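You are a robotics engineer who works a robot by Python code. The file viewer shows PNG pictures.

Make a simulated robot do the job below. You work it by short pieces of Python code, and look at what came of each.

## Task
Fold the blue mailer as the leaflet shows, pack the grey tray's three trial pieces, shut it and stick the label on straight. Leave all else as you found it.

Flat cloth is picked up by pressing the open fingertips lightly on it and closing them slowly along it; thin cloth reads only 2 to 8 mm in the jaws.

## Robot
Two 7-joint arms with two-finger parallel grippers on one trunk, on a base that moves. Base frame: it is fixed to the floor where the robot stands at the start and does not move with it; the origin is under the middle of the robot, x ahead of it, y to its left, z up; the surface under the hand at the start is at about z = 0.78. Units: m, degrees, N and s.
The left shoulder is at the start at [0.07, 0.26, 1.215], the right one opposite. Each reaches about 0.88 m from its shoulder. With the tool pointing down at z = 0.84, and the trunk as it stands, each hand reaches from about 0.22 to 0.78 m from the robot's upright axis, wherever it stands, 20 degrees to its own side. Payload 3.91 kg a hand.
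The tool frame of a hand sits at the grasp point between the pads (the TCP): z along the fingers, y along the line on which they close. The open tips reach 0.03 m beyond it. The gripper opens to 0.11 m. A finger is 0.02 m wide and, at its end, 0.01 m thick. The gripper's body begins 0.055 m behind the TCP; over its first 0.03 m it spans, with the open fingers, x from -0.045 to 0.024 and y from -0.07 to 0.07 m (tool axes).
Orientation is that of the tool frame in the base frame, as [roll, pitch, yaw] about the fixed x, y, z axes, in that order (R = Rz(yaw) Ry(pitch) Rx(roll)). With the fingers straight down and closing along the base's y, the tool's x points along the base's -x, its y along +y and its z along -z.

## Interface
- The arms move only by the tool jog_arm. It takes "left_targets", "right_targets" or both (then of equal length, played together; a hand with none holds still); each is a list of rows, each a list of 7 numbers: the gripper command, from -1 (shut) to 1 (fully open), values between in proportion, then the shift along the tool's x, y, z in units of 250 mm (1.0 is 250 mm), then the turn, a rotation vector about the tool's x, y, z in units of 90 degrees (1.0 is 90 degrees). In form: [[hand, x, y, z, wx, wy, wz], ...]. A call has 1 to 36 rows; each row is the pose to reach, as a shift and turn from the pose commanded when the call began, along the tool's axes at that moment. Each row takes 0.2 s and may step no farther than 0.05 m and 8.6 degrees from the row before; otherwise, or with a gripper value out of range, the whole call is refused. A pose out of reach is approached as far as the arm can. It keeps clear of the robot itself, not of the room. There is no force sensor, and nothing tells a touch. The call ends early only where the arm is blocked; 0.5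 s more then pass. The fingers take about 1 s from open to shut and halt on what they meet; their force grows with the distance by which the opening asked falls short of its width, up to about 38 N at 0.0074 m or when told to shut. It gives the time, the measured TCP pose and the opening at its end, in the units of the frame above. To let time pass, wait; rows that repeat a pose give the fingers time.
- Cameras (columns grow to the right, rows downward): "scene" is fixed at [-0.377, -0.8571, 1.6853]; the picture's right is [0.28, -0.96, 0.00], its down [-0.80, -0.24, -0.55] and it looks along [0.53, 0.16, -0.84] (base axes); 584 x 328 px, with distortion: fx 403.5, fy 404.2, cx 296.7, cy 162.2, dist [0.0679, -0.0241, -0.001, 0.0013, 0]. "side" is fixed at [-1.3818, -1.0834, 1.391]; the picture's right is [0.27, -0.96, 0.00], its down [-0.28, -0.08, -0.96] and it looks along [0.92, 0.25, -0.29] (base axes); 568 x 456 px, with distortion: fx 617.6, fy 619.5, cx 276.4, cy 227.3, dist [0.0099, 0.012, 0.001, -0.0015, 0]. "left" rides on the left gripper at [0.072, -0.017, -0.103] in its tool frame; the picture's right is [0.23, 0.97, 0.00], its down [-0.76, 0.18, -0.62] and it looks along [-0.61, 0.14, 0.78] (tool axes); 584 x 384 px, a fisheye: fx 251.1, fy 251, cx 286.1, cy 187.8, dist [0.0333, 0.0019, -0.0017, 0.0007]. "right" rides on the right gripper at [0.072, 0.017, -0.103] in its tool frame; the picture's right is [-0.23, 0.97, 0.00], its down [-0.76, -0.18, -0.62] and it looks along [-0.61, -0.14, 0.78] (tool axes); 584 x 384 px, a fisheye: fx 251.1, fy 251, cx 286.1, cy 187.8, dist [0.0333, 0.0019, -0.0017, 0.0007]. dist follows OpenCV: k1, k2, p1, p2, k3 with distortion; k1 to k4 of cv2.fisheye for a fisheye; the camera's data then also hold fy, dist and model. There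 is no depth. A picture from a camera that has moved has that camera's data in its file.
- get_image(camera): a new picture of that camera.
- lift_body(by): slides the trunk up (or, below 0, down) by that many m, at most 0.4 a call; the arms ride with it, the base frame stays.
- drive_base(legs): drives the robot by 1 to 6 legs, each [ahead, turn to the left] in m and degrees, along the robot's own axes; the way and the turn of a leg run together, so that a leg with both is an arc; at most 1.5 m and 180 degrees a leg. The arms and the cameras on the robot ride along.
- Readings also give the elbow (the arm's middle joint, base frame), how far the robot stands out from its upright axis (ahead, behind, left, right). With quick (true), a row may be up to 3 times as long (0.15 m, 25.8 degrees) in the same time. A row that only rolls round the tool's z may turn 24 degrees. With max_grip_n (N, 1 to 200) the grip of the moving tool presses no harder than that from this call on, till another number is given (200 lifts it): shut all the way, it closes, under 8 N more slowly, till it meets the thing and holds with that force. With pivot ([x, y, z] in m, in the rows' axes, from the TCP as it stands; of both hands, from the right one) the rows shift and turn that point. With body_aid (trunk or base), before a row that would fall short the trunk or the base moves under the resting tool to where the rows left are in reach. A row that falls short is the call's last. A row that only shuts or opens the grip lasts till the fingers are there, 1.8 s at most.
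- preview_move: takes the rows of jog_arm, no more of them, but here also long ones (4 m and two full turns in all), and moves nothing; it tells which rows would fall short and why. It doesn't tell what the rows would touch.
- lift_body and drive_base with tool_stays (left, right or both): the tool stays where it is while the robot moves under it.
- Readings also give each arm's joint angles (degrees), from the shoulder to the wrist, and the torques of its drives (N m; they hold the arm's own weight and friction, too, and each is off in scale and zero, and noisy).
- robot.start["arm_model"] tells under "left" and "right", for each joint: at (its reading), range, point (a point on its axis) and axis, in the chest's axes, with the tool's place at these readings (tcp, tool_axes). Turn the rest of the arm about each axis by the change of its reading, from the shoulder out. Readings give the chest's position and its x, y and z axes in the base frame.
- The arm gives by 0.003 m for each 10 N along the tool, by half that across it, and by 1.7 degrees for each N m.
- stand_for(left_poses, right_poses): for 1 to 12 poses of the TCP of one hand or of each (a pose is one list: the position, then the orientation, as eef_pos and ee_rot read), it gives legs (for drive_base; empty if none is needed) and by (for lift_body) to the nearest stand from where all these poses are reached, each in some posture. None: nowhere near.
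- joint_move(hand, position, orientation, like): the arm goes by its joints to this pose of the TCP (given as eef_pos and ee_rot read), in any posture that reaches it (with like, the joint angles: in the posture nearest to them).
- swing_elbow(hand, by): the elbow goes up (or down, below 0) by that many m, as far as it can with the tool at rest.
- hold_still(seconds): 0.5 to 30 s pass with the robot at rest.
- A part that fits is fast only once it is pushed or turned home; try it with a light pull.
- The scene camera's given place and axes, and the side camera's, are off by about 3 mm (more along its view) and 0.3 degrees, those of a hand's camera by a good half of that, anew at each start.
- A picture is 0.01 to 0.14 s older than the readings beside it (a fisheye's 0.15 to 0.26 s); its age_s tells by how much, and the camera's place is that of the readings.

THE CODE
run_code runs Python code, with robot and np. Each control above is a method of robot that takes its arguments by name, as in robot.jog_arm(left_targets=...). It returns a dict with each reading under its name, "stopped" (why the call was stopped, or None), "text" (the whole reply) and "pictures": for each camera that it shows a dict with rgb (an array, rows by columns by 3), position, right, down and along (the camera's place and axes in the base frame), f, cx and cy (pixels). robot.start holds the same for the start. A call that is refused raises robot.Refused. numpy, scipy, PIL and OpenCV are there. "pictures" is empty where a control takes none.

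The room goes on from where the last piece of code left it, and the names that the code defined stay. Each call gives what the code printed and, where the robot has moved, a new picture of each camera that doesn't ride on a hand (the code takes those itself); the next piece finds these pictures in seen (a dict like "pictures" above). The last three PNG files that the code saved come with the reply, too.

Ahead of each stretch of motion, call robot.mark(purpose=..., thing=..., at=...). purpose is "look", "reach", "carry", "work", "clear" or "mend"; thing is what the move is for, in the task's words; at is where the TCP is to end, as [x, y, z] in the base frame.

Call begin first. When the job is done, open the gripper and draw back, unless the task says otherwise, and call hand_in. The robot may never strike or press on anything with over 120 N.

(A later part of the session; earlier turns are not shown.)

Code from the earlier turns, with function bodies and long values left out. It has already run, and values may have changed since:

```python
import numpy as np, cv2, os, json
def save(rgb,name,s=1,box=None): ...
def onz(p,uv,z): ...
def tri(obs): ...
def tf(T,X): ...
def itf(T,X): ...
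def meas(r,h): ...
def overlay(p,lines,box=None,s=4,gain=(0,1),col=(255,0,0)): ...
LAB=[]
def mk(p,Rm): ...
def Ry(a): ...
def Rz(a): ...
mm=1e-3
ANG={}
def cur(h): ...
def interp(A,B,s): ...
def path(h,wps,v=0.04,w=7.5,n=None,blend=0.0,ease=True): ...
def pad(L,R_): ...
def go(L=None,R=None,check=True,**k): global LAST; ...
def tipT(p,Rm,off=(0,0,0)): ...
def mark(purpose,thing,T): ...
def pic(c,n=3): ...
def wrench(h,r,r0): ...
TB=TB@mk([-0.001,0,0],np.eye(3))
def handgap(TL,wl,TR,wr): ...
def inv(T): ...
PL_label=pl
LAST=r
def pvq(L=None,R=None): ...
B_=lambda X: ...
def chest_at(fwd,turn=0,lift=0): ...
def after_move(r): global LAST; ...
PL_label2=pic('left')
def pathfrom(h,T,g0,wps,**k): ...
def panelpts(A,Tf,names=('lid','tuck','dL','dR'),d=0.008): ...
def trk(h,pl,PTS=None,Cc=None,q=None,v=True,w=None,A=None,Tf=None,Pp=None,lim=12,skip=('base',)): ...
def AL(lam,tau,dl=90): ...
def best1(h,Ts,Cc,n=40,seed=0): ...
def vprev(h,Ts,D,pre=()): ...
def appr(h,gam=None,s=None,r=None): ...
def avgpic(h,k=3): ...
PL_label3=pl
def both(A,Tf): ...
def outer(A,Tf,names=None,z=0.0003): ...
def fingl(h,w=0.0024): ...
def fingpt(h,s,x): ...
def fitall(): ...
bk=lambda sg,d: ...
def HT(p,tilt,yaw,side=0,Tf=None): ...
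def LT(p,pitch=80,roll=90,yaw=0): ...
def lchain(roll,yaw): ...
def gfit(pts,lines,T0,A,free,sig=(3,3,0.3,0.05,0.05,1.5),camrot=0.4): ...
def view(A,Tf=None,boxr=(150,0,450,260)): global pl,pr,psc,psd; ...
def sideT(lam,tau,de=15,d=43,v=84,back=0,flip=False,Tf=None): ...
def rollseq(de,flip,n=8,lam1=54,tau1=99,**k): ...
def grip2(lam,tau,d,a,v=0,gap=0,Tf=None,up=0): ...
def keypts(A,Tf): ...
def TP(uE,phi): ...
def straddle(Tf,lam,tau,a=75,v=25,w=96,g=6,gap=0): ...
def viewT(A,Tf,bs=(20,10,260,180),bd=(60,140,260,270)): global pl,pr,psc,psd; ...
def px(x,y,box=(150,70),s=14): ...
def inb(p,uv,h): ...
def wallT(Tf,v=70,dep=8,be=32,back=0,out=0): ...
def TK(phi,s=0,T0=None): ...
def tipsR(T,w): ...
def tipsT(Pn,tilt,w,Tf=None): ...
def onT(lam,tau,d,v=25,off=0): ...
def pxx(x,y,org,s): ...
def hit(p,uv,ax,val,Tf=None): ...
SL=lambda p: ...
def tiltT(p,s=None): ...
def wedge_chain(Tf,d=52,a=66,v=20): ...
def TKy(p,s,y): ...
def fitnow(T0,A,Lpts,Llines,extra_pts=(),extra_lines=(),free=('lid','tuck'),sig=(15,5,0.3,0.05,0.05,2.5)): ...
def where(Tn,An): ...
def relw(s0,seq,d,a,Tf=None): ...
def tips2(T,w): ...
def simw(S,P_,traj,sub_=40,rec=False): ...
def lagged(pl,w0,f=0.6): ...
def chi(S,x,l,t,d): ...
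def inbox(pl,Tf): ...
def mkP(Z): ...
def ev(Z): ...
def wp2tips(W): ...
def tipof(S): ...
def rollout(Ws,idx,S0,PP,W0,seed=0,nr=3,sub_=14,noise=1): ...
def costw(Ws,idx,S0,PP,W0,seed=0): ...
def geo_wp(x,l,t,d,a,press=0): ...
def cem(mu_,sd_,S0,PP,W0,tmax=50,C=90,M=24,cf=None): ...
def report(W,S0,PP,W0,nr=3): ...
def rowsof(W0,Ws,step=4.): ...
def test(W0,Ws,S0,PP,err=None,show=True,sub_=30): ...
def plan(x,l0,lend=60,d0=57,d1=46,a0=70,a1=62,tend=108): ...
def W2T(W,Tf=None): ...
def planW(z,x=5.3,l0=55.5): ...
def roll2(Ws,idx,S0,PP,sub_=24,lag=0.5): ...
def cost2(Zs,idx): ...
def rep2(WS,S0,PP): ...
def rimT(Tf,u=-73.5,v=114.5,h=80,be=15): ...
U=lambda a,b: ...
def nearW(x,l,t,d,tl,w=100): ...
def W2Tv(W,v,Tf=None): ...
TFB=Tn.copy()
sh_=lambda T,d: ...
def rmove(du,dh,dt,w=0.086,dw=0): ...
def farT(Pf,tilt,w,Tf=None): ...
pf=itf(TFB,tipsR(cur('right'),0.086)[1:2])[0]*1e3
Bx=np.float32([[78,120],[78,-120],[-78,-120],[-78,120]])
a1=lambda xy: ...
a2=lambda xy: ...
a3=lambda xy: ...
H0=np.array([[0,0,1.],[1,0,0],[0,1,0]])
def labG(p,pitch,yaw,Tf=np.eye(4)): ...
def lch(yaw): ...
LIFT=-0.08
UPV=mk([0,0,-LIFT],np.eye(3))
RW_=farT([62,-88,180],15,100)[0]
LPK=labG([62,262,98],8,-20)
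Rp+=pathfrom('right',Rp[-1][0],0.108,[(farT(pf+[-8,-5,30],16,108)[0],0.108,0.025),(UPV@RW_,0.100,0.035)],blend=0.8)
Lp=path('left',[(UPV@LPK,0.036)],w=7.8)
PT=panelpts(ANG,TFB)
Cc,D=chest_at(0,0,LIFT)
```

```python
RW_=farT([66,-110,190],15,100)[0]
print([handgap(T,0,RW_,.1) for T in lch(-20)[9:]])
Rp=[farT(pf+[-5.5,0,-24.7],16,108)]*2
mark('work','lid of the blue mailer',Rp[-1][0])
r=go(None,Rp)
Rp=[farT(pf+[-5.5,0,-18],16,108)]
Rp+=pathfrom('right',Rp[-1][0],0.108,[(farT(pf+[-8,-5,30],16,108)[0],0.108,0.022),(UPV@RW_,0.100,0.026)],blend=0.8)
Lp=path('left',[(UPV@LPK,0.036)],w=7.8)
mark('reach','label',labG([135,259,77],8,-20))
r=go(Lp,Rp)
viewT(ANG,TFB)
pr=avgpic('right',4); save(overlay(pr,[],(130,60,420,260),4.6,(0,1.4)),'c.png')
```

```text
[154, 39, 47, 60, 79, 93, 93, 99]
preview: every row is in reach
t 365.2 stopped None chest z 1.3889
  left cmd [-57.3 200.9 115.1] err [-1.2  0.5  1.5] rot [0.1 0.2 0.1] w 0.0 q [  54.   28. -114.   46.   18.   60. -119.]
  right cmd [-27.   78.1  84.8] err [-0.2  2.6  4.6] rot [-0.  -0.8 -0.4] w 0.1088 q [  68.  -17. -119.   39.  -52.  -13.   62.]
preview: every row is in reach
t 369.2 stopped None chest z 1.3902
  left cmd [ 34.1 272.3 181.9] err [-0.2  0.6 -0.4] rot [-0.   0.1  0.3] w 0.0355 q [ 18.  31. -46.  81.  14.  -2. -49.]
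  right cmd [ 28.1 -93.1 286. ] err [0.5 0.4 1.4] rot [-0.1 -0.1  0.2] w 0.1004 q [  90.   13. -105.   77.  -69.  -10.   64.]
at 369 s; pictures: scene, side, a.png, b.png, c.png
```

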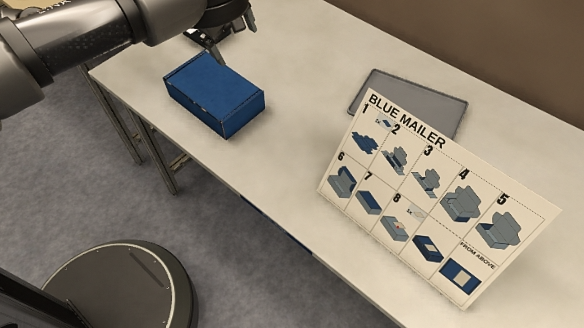

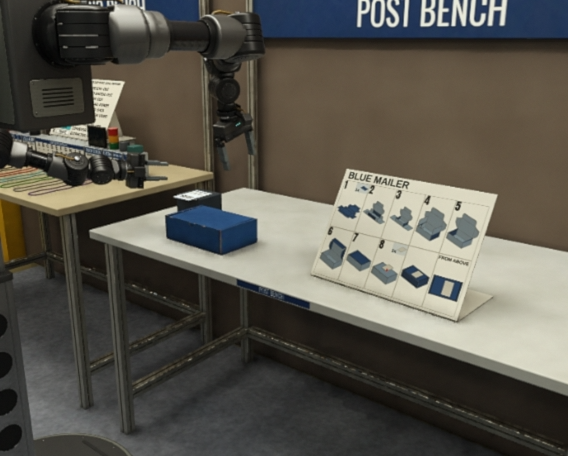

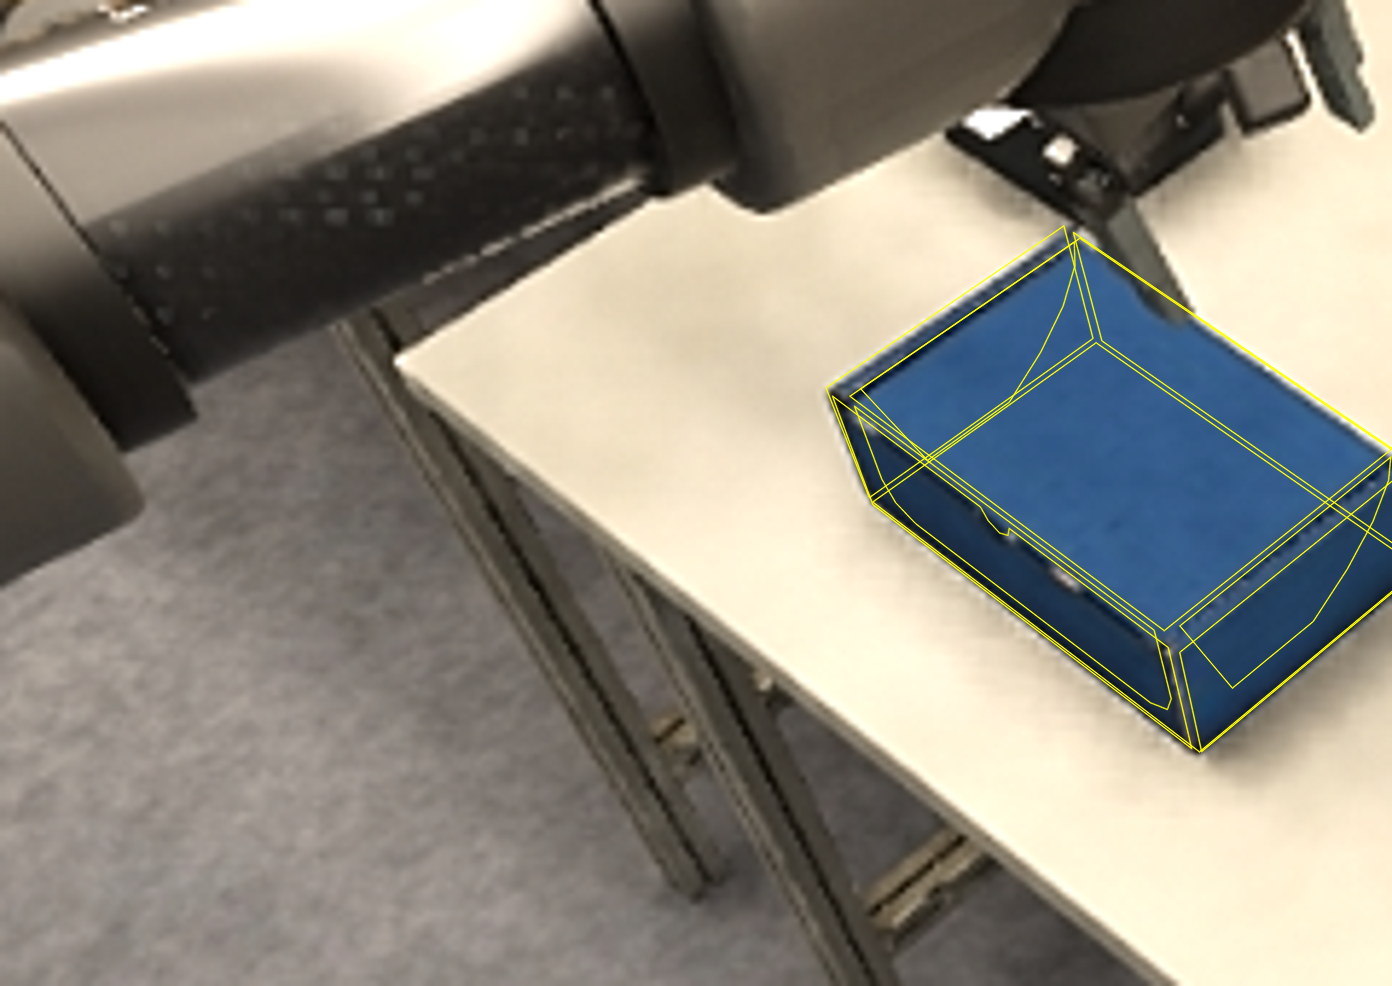

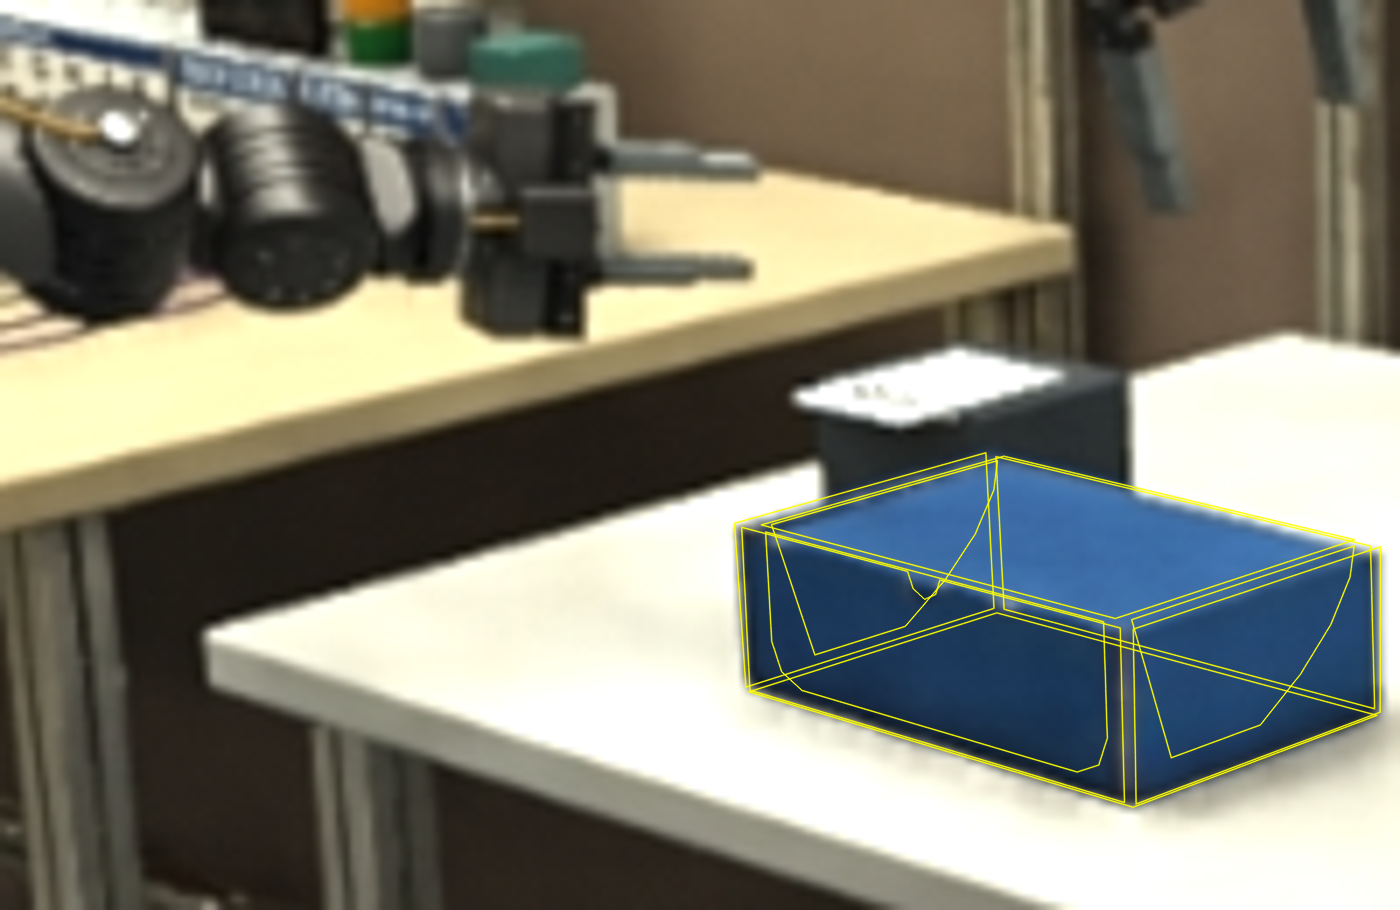

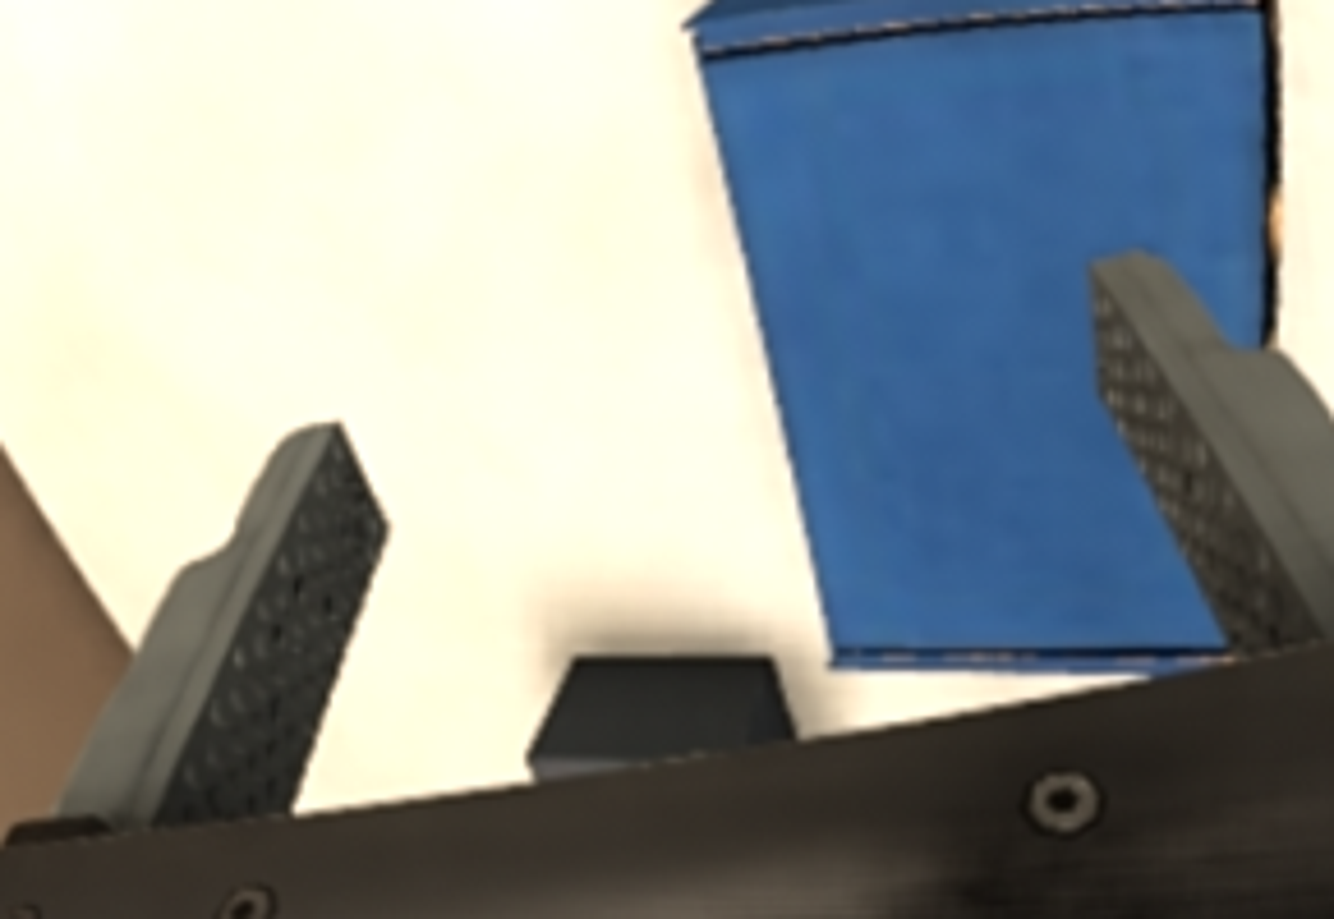

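```python
PLa=avgpic('left',4); PRa=pr; PDa=avgpic('side',10)
mark('reach','label',LPK)
r=robot.lift_body(by=LIFT); after_move(r)
PLb=avgpic('left',4); PSb=avgpic('scene',8); PRb=avgpic('right',4)
LL=[(np.array(LAB+[LAB[0]]),(255,0,0))]
save(overlay(PLa,LL,(130,0,430,230),4.5,(0,1)),'a.png'); save(overlay(PLb,LL+fingl('left',0.0355),(130,0,430,230),4.5,(0,1)),'b.png'); save(overlay(PDa,LL,(165,180,235,215),18,(0,1)),'c.png')
```

```text
t 370.8 stopped None chest z 1.3123
  left cmd [ 33.9 272.8 103.4] err [-0.5  0.9 -0.8] rot [0.  0.  0.1] w 0.0355 q [ 18.  31. -45.  81.  14.  -2. -49.]
  right cmd [ 27.7 -92.7 208.6] err [-0.6  0.7  0.1] rot [-0.  -0.1  0.1] w 0.1004 q [  90.   13. -105.   77.  -69.  -10.   64.]
[-0.2336, -0.1436, -23.9] base in TB [-600.   30.    0.]
at 371 s; pictures: scene, side, a.png, b.png, c.png
```

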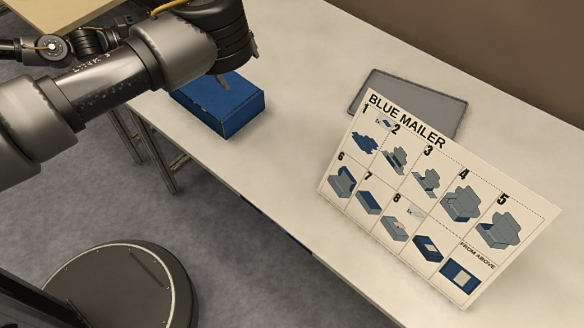

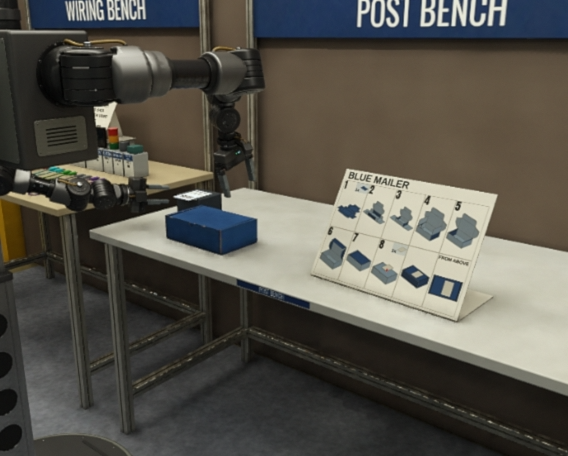

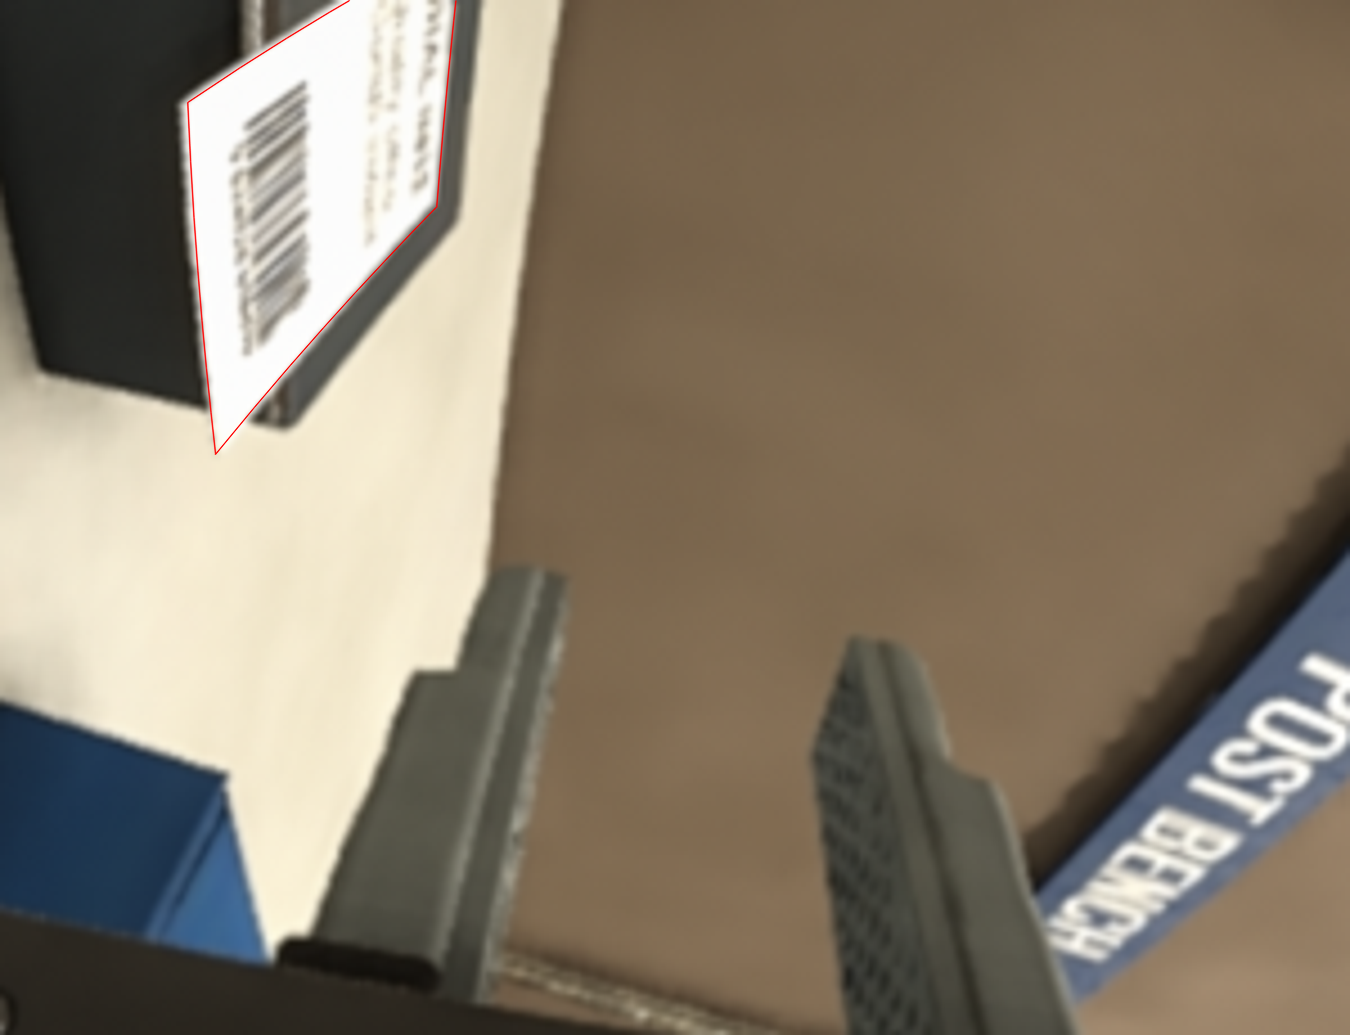

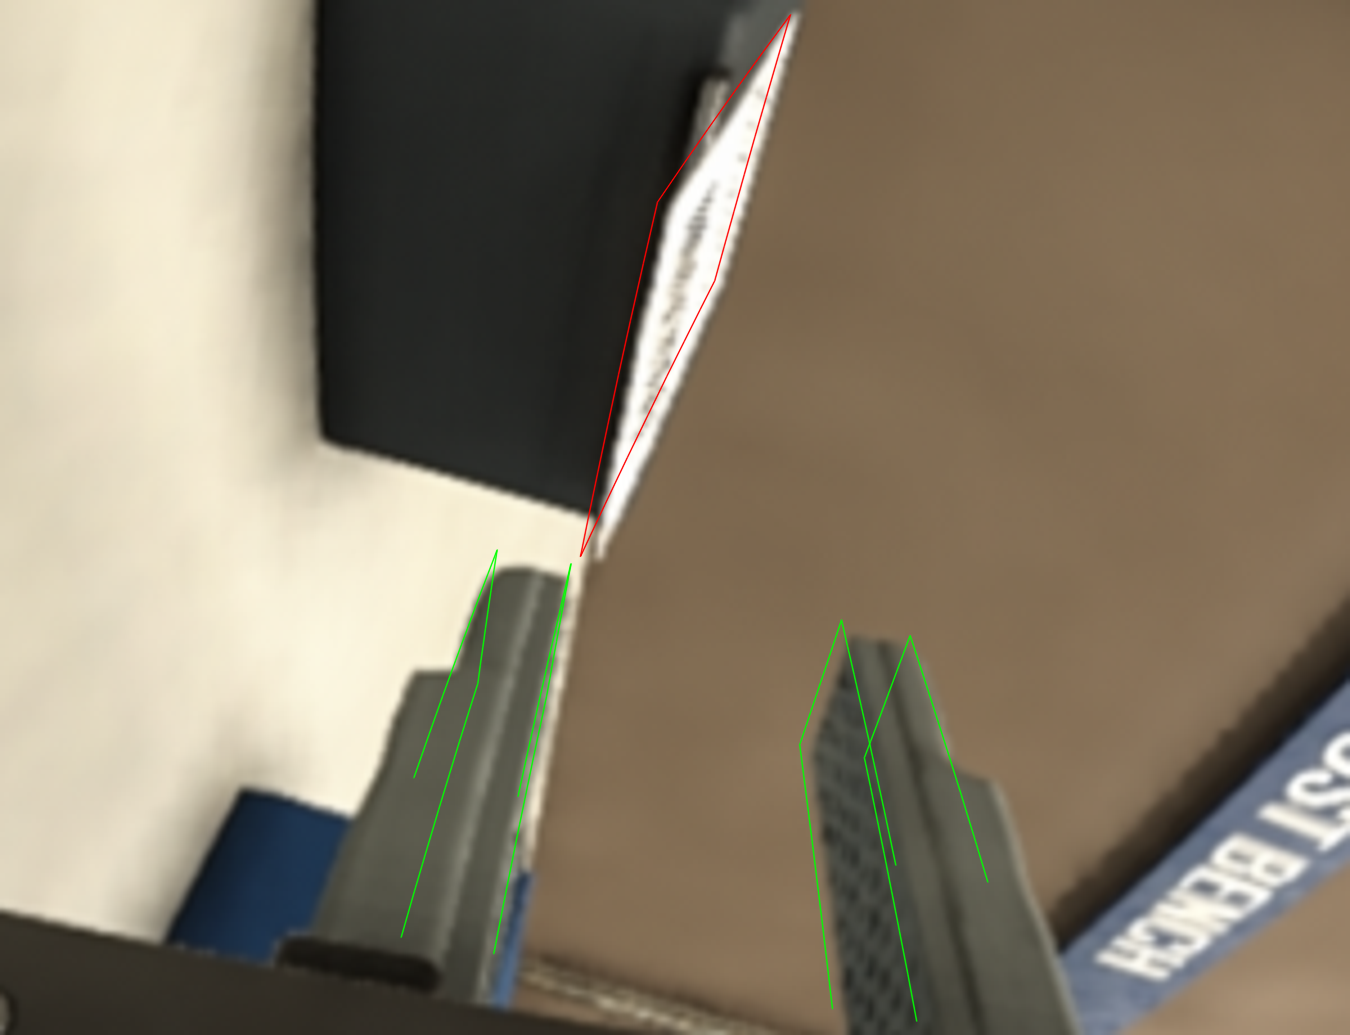

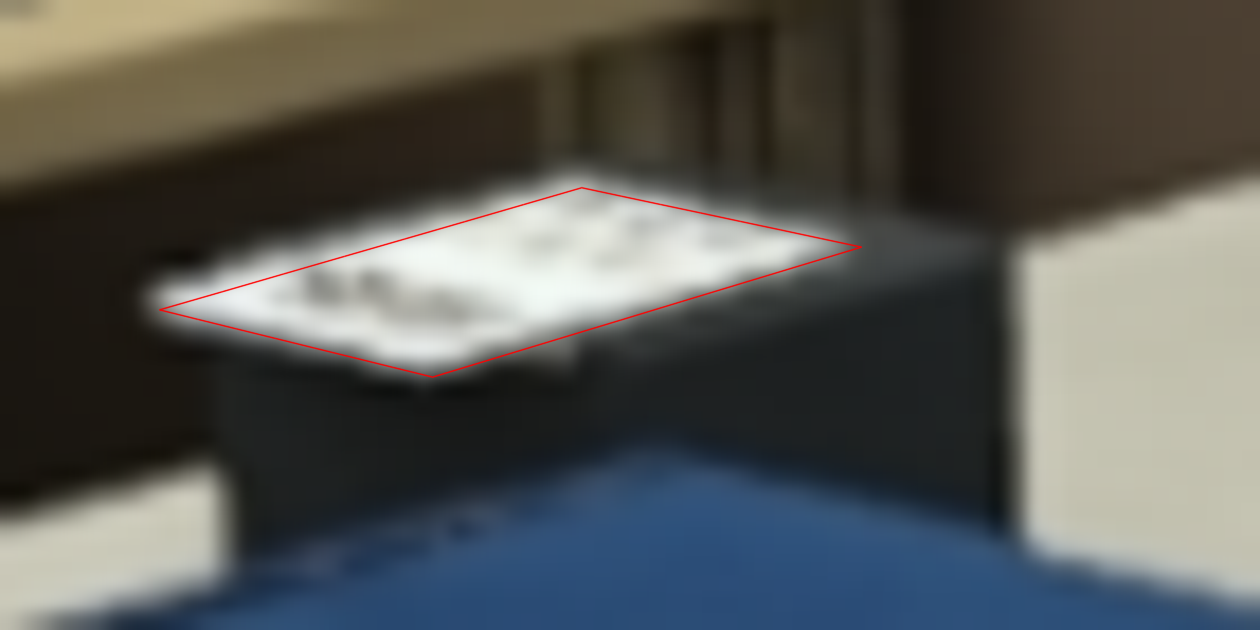

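```python
b1=lambda xy:(PLa,pxx(*xy,(130,0),4.5)); b2=lambda xy:(PLb,pxx(*xy,(130,0),4.5))
OBS={'near L':[b1((181,101)),b2((668,207)),a2((777,195))],'near R':[b1((215,455)),b2((598,560)),a1((88,460)),a3((741,131))],'far R':[b1((437,208)),b2((722,285)),a1((497,1048)),a3((950,216))],'far L':[b2((799,10)),a1((1054,1042)),a2((898,874)),a3((1056,107))],'bar L':[b2((712,78)),a2((932,365))],'bar R':[b1((272,422)),a1((128,652)),a2((158,456))]}
LC_={}
for nm,ob in OBS.items():
    X,e=tri(ob); LC_[nm]=itf(TB,X[None])[0]*1e3; print(nm,LC_[nm].round(1),[x.tolist() for x in e])
for nm,p,xy in(('near L',PLa,(181,101)),('near R',PLa,(215,455)),('far R',PLa,(437,208))): print(nm,hit(p,pxx(*xy,(130,0),4.5),2,77.5,np.eye(4)))
for nm,xy in(('near R',(88,460)),('far R',(497,1048)),('far L',(1054,1042))): print('a1',nm,hit(PL_label,a1(xy)[1],2,77.5,np.eye(4)))
for nm,xy in(('near R',(741,131)),('far R',(950,216)),('far L',(1056,107))): print('a3',nm,hit(PL_label3,a3(xy)[1],2,77.5,np.eye(4)))
for nm,xy in(('near L',(777,195)),('far L',(898,874))): print('a2',nm,hit(PL_label2,a2(xy)[1],2,77.5,np.eye(4)))
```

```text
near L [117.3 297.4  74.6] [[2.5, -0.7], [-0.9, -2.0], [-2.3, -2.2]]
near R [116.  222.5  76. ] [[1.9, -0.6], [-0.9, -0.8], [-2.4, -2.3], [-0.1, -0.1]]
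far R [226.9 224.6  78.8] [[0.8, -0.5], [0.5, -0.7], [-1.6, -1.8], [-0.4, 0.0]]
far L [227.  299.6  79.2] [[0.9, 0.7], [-2.6, -0.3], [3.1, -1.0], [-0.3, 0.8]]
bar L [141.1 310.2  74.4] [[0.5, -1.3], [-1.4, -0.4]]
bar R [148.4 206.1  69.4] [[-0.1, -1.4], [0.4, -0.1], [-1.9, -0.2]]
near L [109.7 300.4  77.5]
near R [110.5 226.6  77.5]
far R [227.8 223.2  77.5]
a1 near R [116.4 223.8  77.5]
a1 far R [232.8 224.1  77.5]
a1 far L [231.5 301.9  77.5]
a3 near R [115.7 223.4  77.5]
a3 far R [228.4 224.   77.5]
a3 far L [228.2 300.   77.5]
a2 near L [117.4 299.4  77.5]
a2 far L [231.2 295.9  77.5]
at 371 s; pictures: none, as the robot has not moved
```

```python
LY=-20+0.8
TGL=labG([130.5,258,76.5],8,LY)
Lp=path('left',[(TGL@mk([0,0,-0.032],np.eye(3)),0.028,0.02),(TGL,0.020,0.012)],blend=0.6)
for T_,w_ in Lp: print((tf(T_,np.array([[0,0,.03]]))*1e3).round(1),round(w_*1e3))
mark('reach','label',TGL)
r=go(Lp,None)
PLc=avgpic('left',3); Tm_=inv(TB)@meas(LAST,'left'); print('tips',(tf(Tm_,np.array([[-.01,0,.03],[.01,0,.03]]))*1e3).round(1))
LABC=tf(TB,np.array([[116.5,298,75.5],[116.5,222.8,75.5],[141,223.1,78],[229,224.2,78.5],[229,299.6,78.5],[141,298.3,78],[116.5,298,75.5]])*mm)
save(overlay(PLc,[(LABC,(255,0,0))]+fingl('left',LAST['left_width']),(200,0,400,230),4.5,(0,1.2)),'a.png')
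```

```text
[[ 70.5 263.9  95.3]] 34
[[ 87.8 266.6  86.9]] 31
[[102.8 267.   80.9]] 27
[[114.2 263.7  78.8]] 24
[[125.1 259.9  77.3]] 21
[[130.5 258.   76.5]] 20
preview: every row is in reach
t 372.8 stopped None chest z 1.311
  left cmd [102.4 267.9  80.4] err [-0.1 -0.2 -1.2] rot [-0.1  0.1  0. ] w 0.0202 q [ 28.  22. -46.  59.  11.   8. -48.]
  right cmd [ 27.7 -92.7 208.6] err [ 0.7  0.5 -1.1] rot [-0.   0.   0.1] w 0.1004 q [  90.   13. -105.   77.  -69.  -10.   64.]
tips [[127.2 248.3  75.7]
 [133.7 267.2  74.8]]
at 373 s; pictures: scene, side, a.png
```

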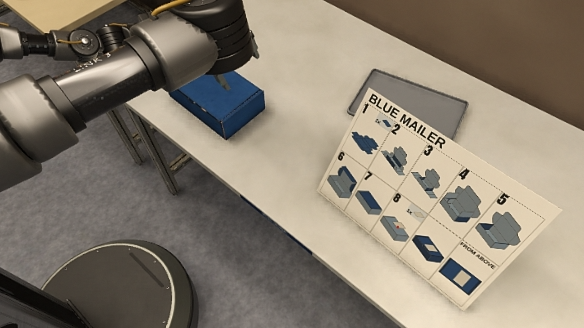

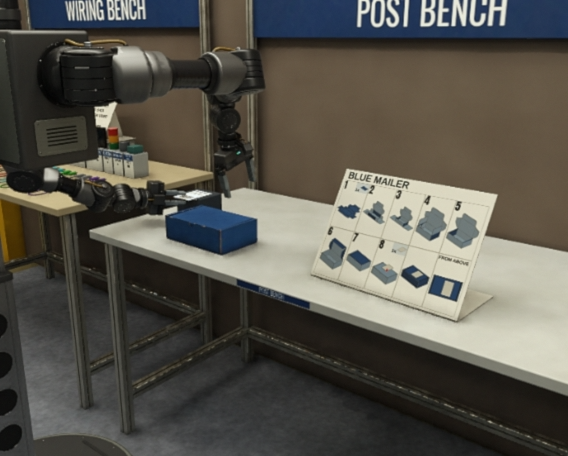

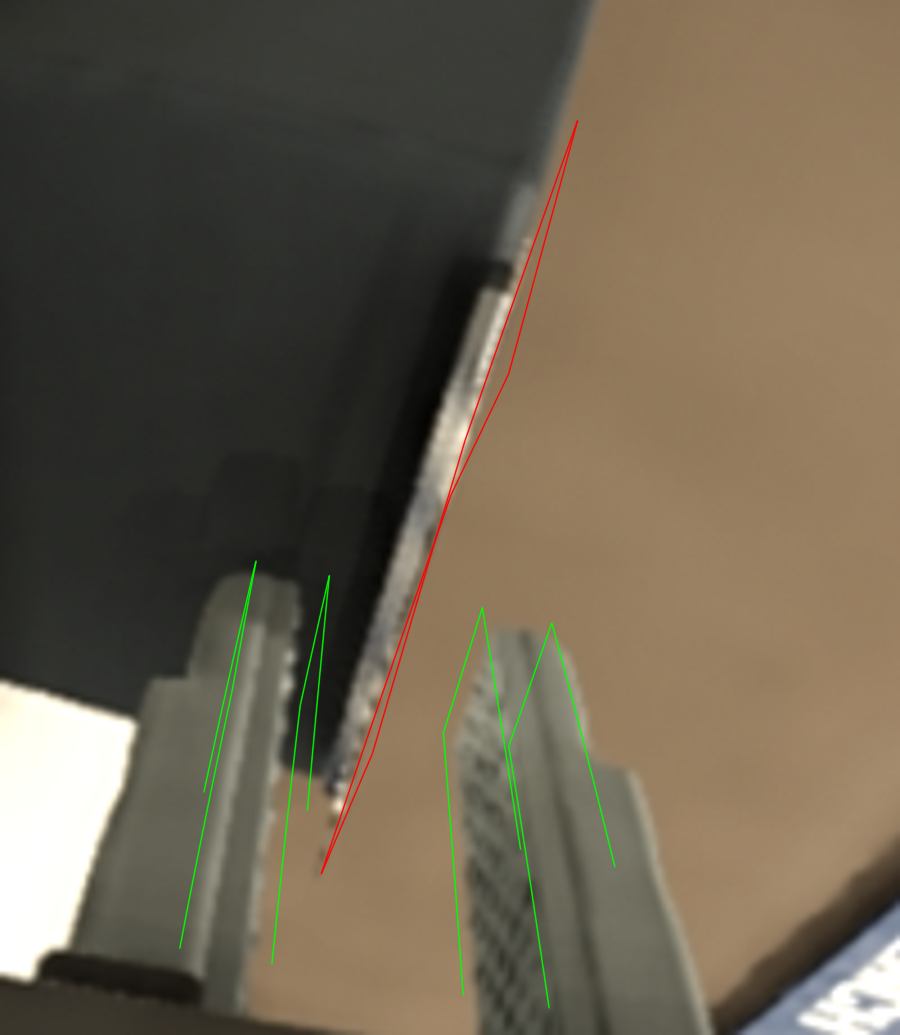

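```python
TGL=labG([130.5,258,77.6],8,LY)
r=go([(TGL,0.010),(TGL,0.0),(TGL,0.0)],None); r0=r; TGLm=inv(TB)@meas(r,'left'); print(r['left_width'])
PLd=avgpic('left',2)
Lp=[(labG([u,258,h],p,LY),0.0) for u,h,p in((130.8,80.5,11),(131.5,86,15),(132.7,93,19),(134.3,100,22),(135.5,105,23))]
mark('carry','label',Lp[-1][0])
r=go(Lp,None); print(wrench('left',r,r0))
PLe=avgpic('left',3); pD=avgpic('side',8)
save(np.hstack([overlay(PLd,[(LABC,(255,0,0))],(220,0,380,230),4.2,(0,1.3)),overlay(PLe,[(LABC,(255,0,0))],(190,0,350,230),4.2,(0,1.3))]),'a.png')
save(overlay(pD,[(LABC,(255,0,0))],(150,170,240,220),15,(0,1.2)),'b.png')
```

```text
preview: every row is in reach
t 373.4 stopped None chest z 1.311
  left cmd [102.4 267.9  81.5] err [ 0.8 -0.8  1.7] rot [-0.2 -0.4 -0.1] w 0.0 q [ 28.  22. -46.  59.  11.   8. -48.]
  right cmd [ 27.7 -92.7 208.6] err [ 0.3  0.4 -0.9] rot [-0.1 -0.1  0.1] w 0.1004 q [  90.   13. -105.   77.  -69.  -10.   64.]
0.0
preview: every row is in reach
t 375.1 stopped None chest z 1.311
  left cmd [109.4 267.9 116.1] err [ 0.8 -1.2 -1.2] rot [0.4 0.  0.1] w 0.0 q [ 32.  28. -44.  72.  -5. -15. -39.]
  right cmd [ 27.7 -92.7 208.6] err [ 0.8  0.6 -1.2] rot [-0.  -0.1  0.1] w 0.1004 q [  90.   13. -105.   77.  -69.  -10.   64.]
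(array([3.4, 1.2, 5.7]), array([ 0.04,  0.91, -0.65]))
at 375 s; pictures: scene, side, a.png, b.png
```

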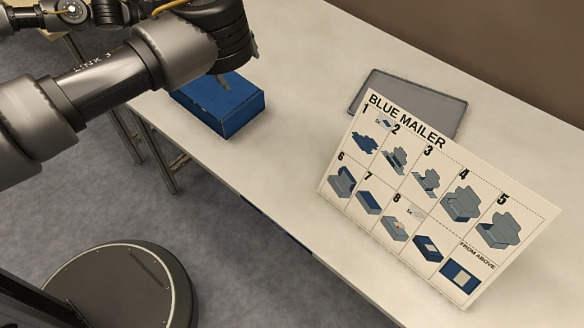

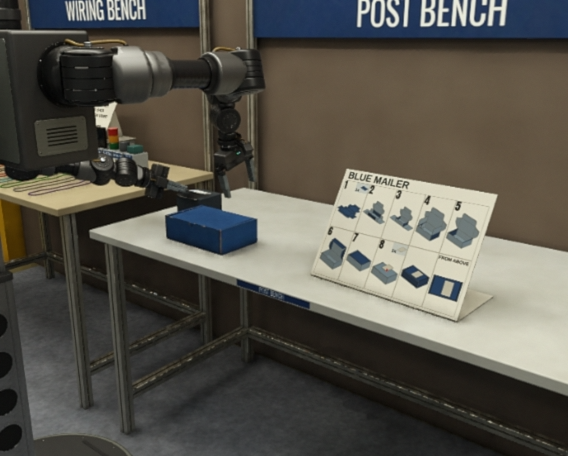

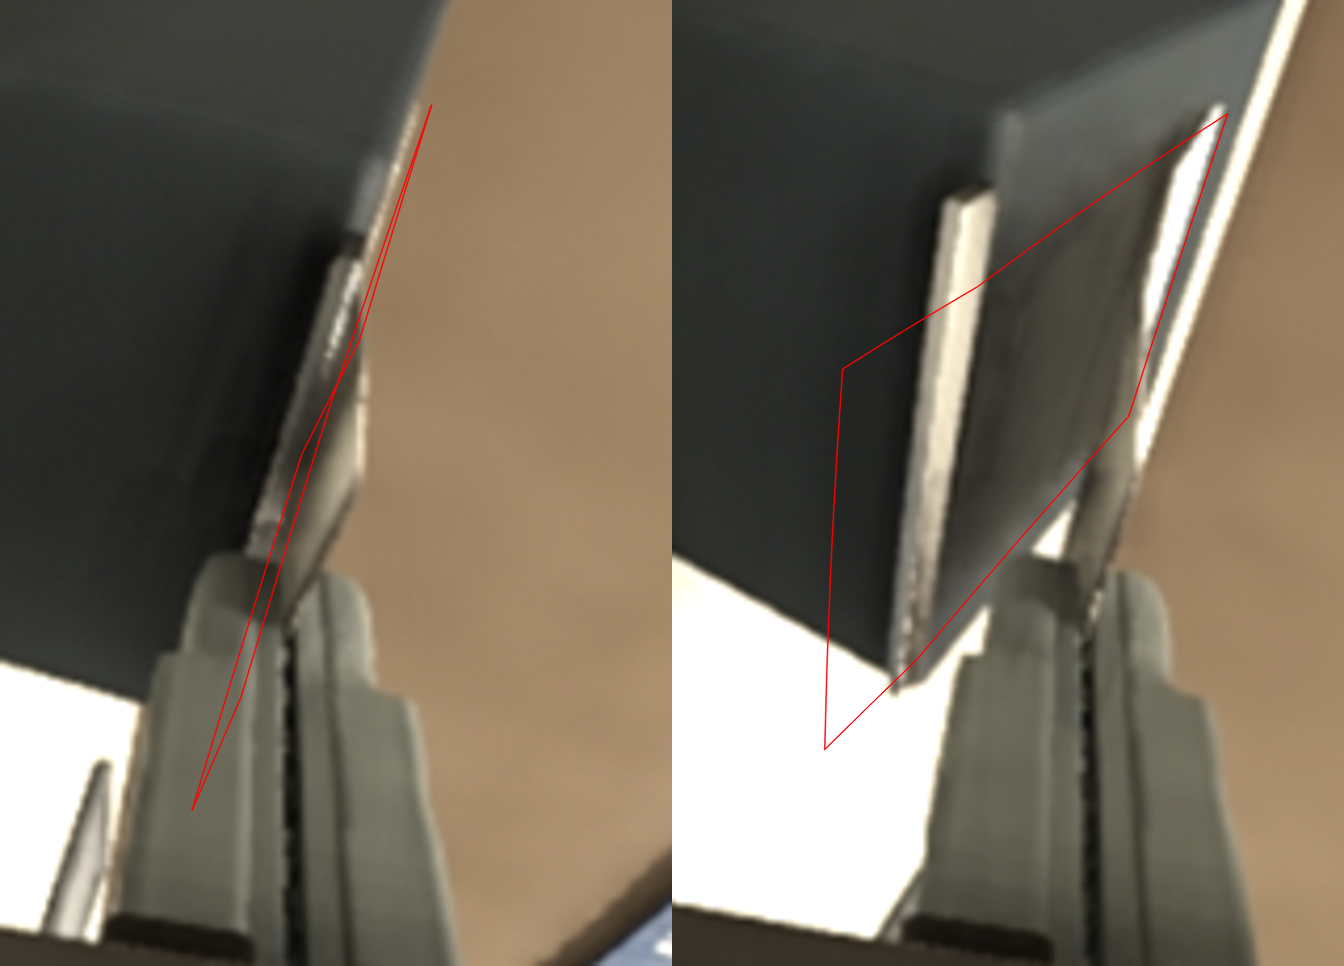

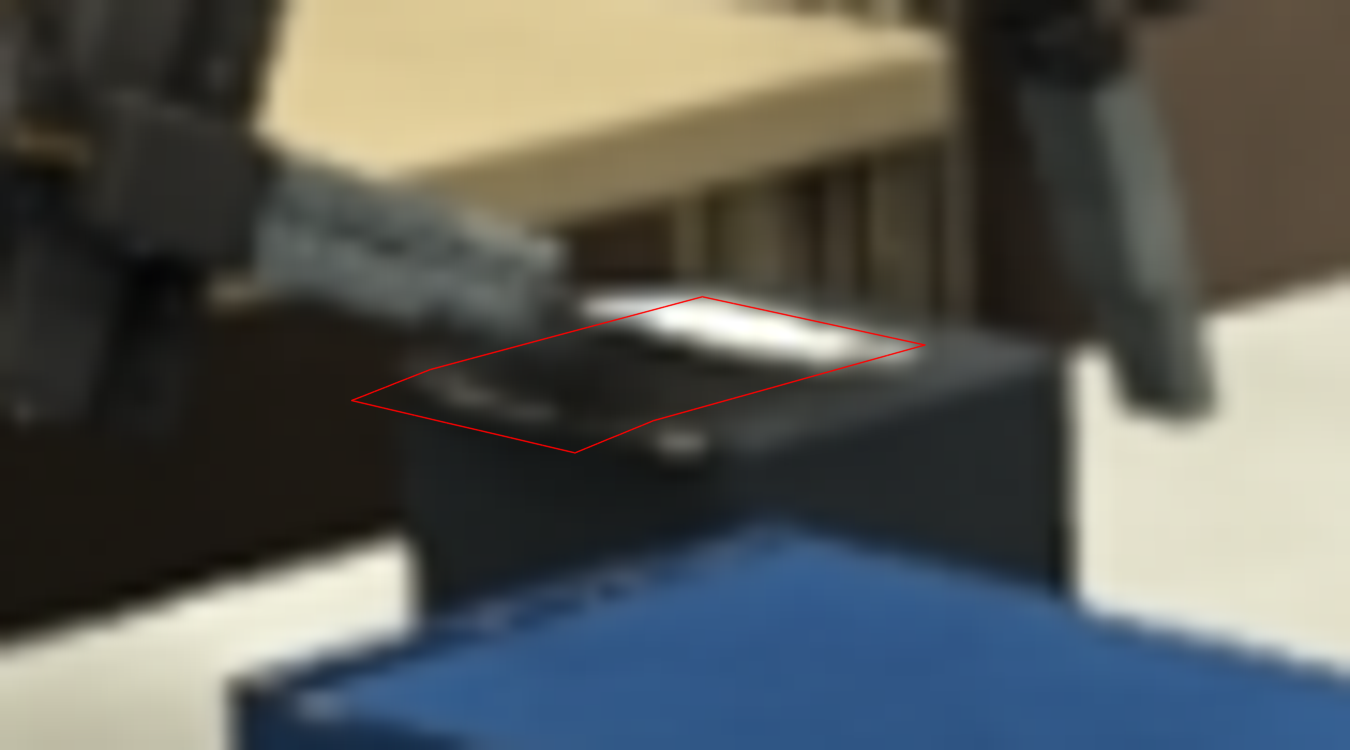

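```python
pl,pr,psd,psc=avgpic('left',2),avgpic('right',2),pic('side'),pic('scene')
save(np.clip(pl['rgb'],0,255),'a.png',2); save(psd['rgb'],'b.png',6,(40,120,260,270)); save(np.clip(pr['rgb'],0,255),'c.png',2)
print(TFB, cur('left'))
```

```text
[[ 9.99995789e-01  2.46572776e-03 -1.53009168e-03  1.87680406e-02]
 [-2.46604543e-03  9.99996938e-01 -2.05761860e-04  1.70010444e-02]
 [ 1.52957964e-03  2.09534269e-04  9.99998808e-01  0.00000000e+00]
 [ 0.00000000e+00  0.00000000e+00  0.00000000e+00  1.00000000e+00]] [[ 3.02723344e-01  3.90731128e-01  8.69303032e-01  1.09420909e-01]
 [ 9.44376370e-01  5.55703743e-18 -3.28866647e-01  2.67865999e-01]
 [-1.28498436e-01  9.20504853e-01 -3.68997245e-01  1.16069917e-01]
 [ 0.00000000e+00  0.00000000e+00  0.00000000e+00  1.00000000e+00]]
at 375 s; pictures: a.png, b.png, c.png
```

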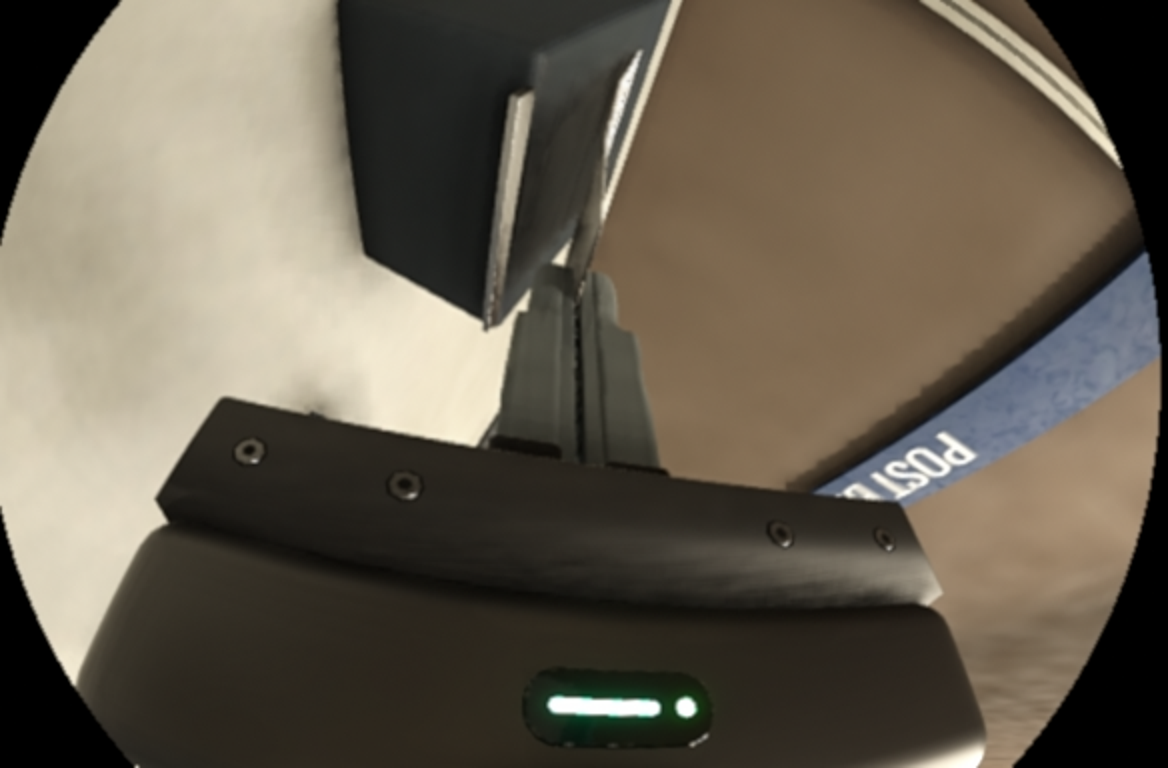

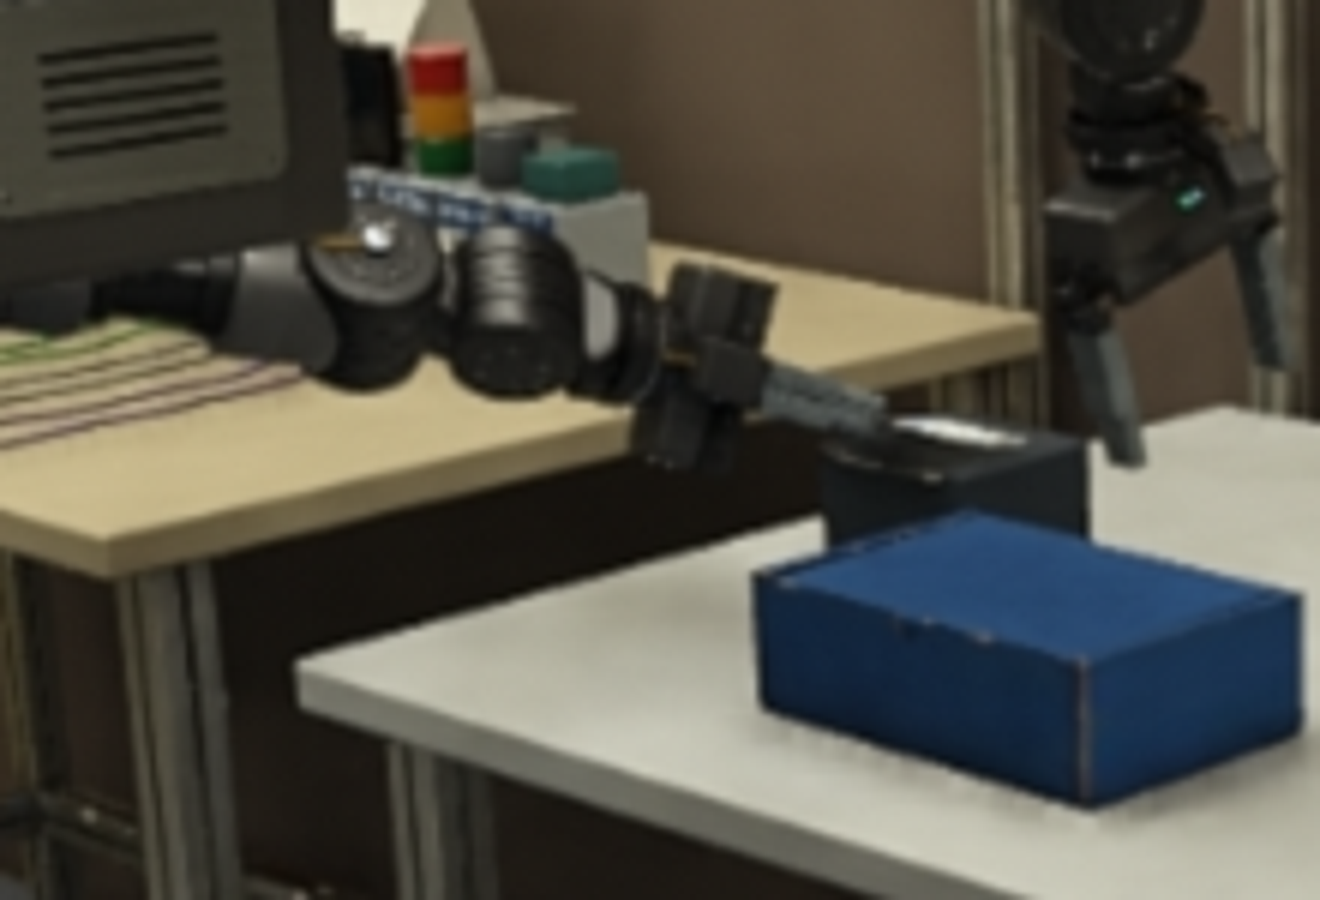

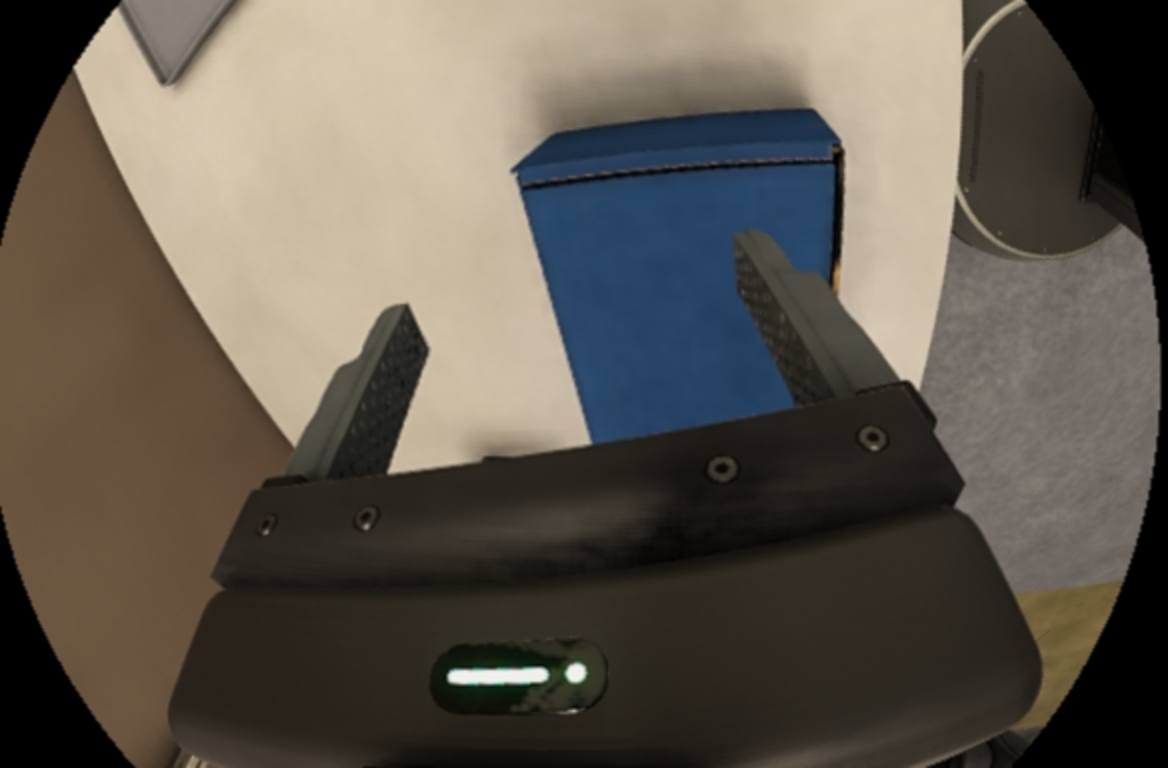

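```python
T1=labG([142,258,125],26,LY); T2=labG([149,258,141],26,LY); T3=labG([150,258,172],16,LY)
L=path('left',[(T1,0,0.008),(T2,0,0.008),(T3,0,0.012)],blend=0.7)
print(len(L)); trk('left',L,PTS=panelpts(ANG,TFB))
print(pvq(L,None))
```

```text
9
  [111. 268. 119.] [ 33.  28. -44.  73.  -7. -15. -38.] e 0.0 m 51 lid 170 leaf 645  
  [113. 268. 126.] [ 34.  29. -44.  74.  -9. -17. -36.] e 0.0 m 52 lid 174 leaf 645  
  [115. 268. 133.] [ 34.  29. -44.  74. -10. -18. -35.] e 0.0 m 52 lid 179 leaf 645  
  [118. 268. 140.] [ 35.  29. -43.  75. -12. -19. -34.] e 0.0 m 52 lid 184 leaf 645  
  [120. 268. 146.] [ 36.  29. -43.  75. -13. -20. -34.] e 0.0 m 52 lid 188 leaf 646  
  [123. 268. 154.] [ 36.  29. -43.  76. -12. -20. -34.] e 0.0 m 52 lid 190 leaf 646  
  [123. 268. 164.] [ 35.  30. -43.  77.  -9. -19. -36.] e 0.0 m 53 lid 190 leaf 646  
  [123. 268. 174.] [ 34.  30. -43.  78.  -5. -17. -39.] e 0.0 m 53 lid 189 leaf 646  
  [123. 268. 180.] [ 34.  30. -43.  79.  -3. -16. -40.] e 0.0 m 53 lid 188 leaf 646  
every row is in reach
at 375 s; pictures: scene, side
```

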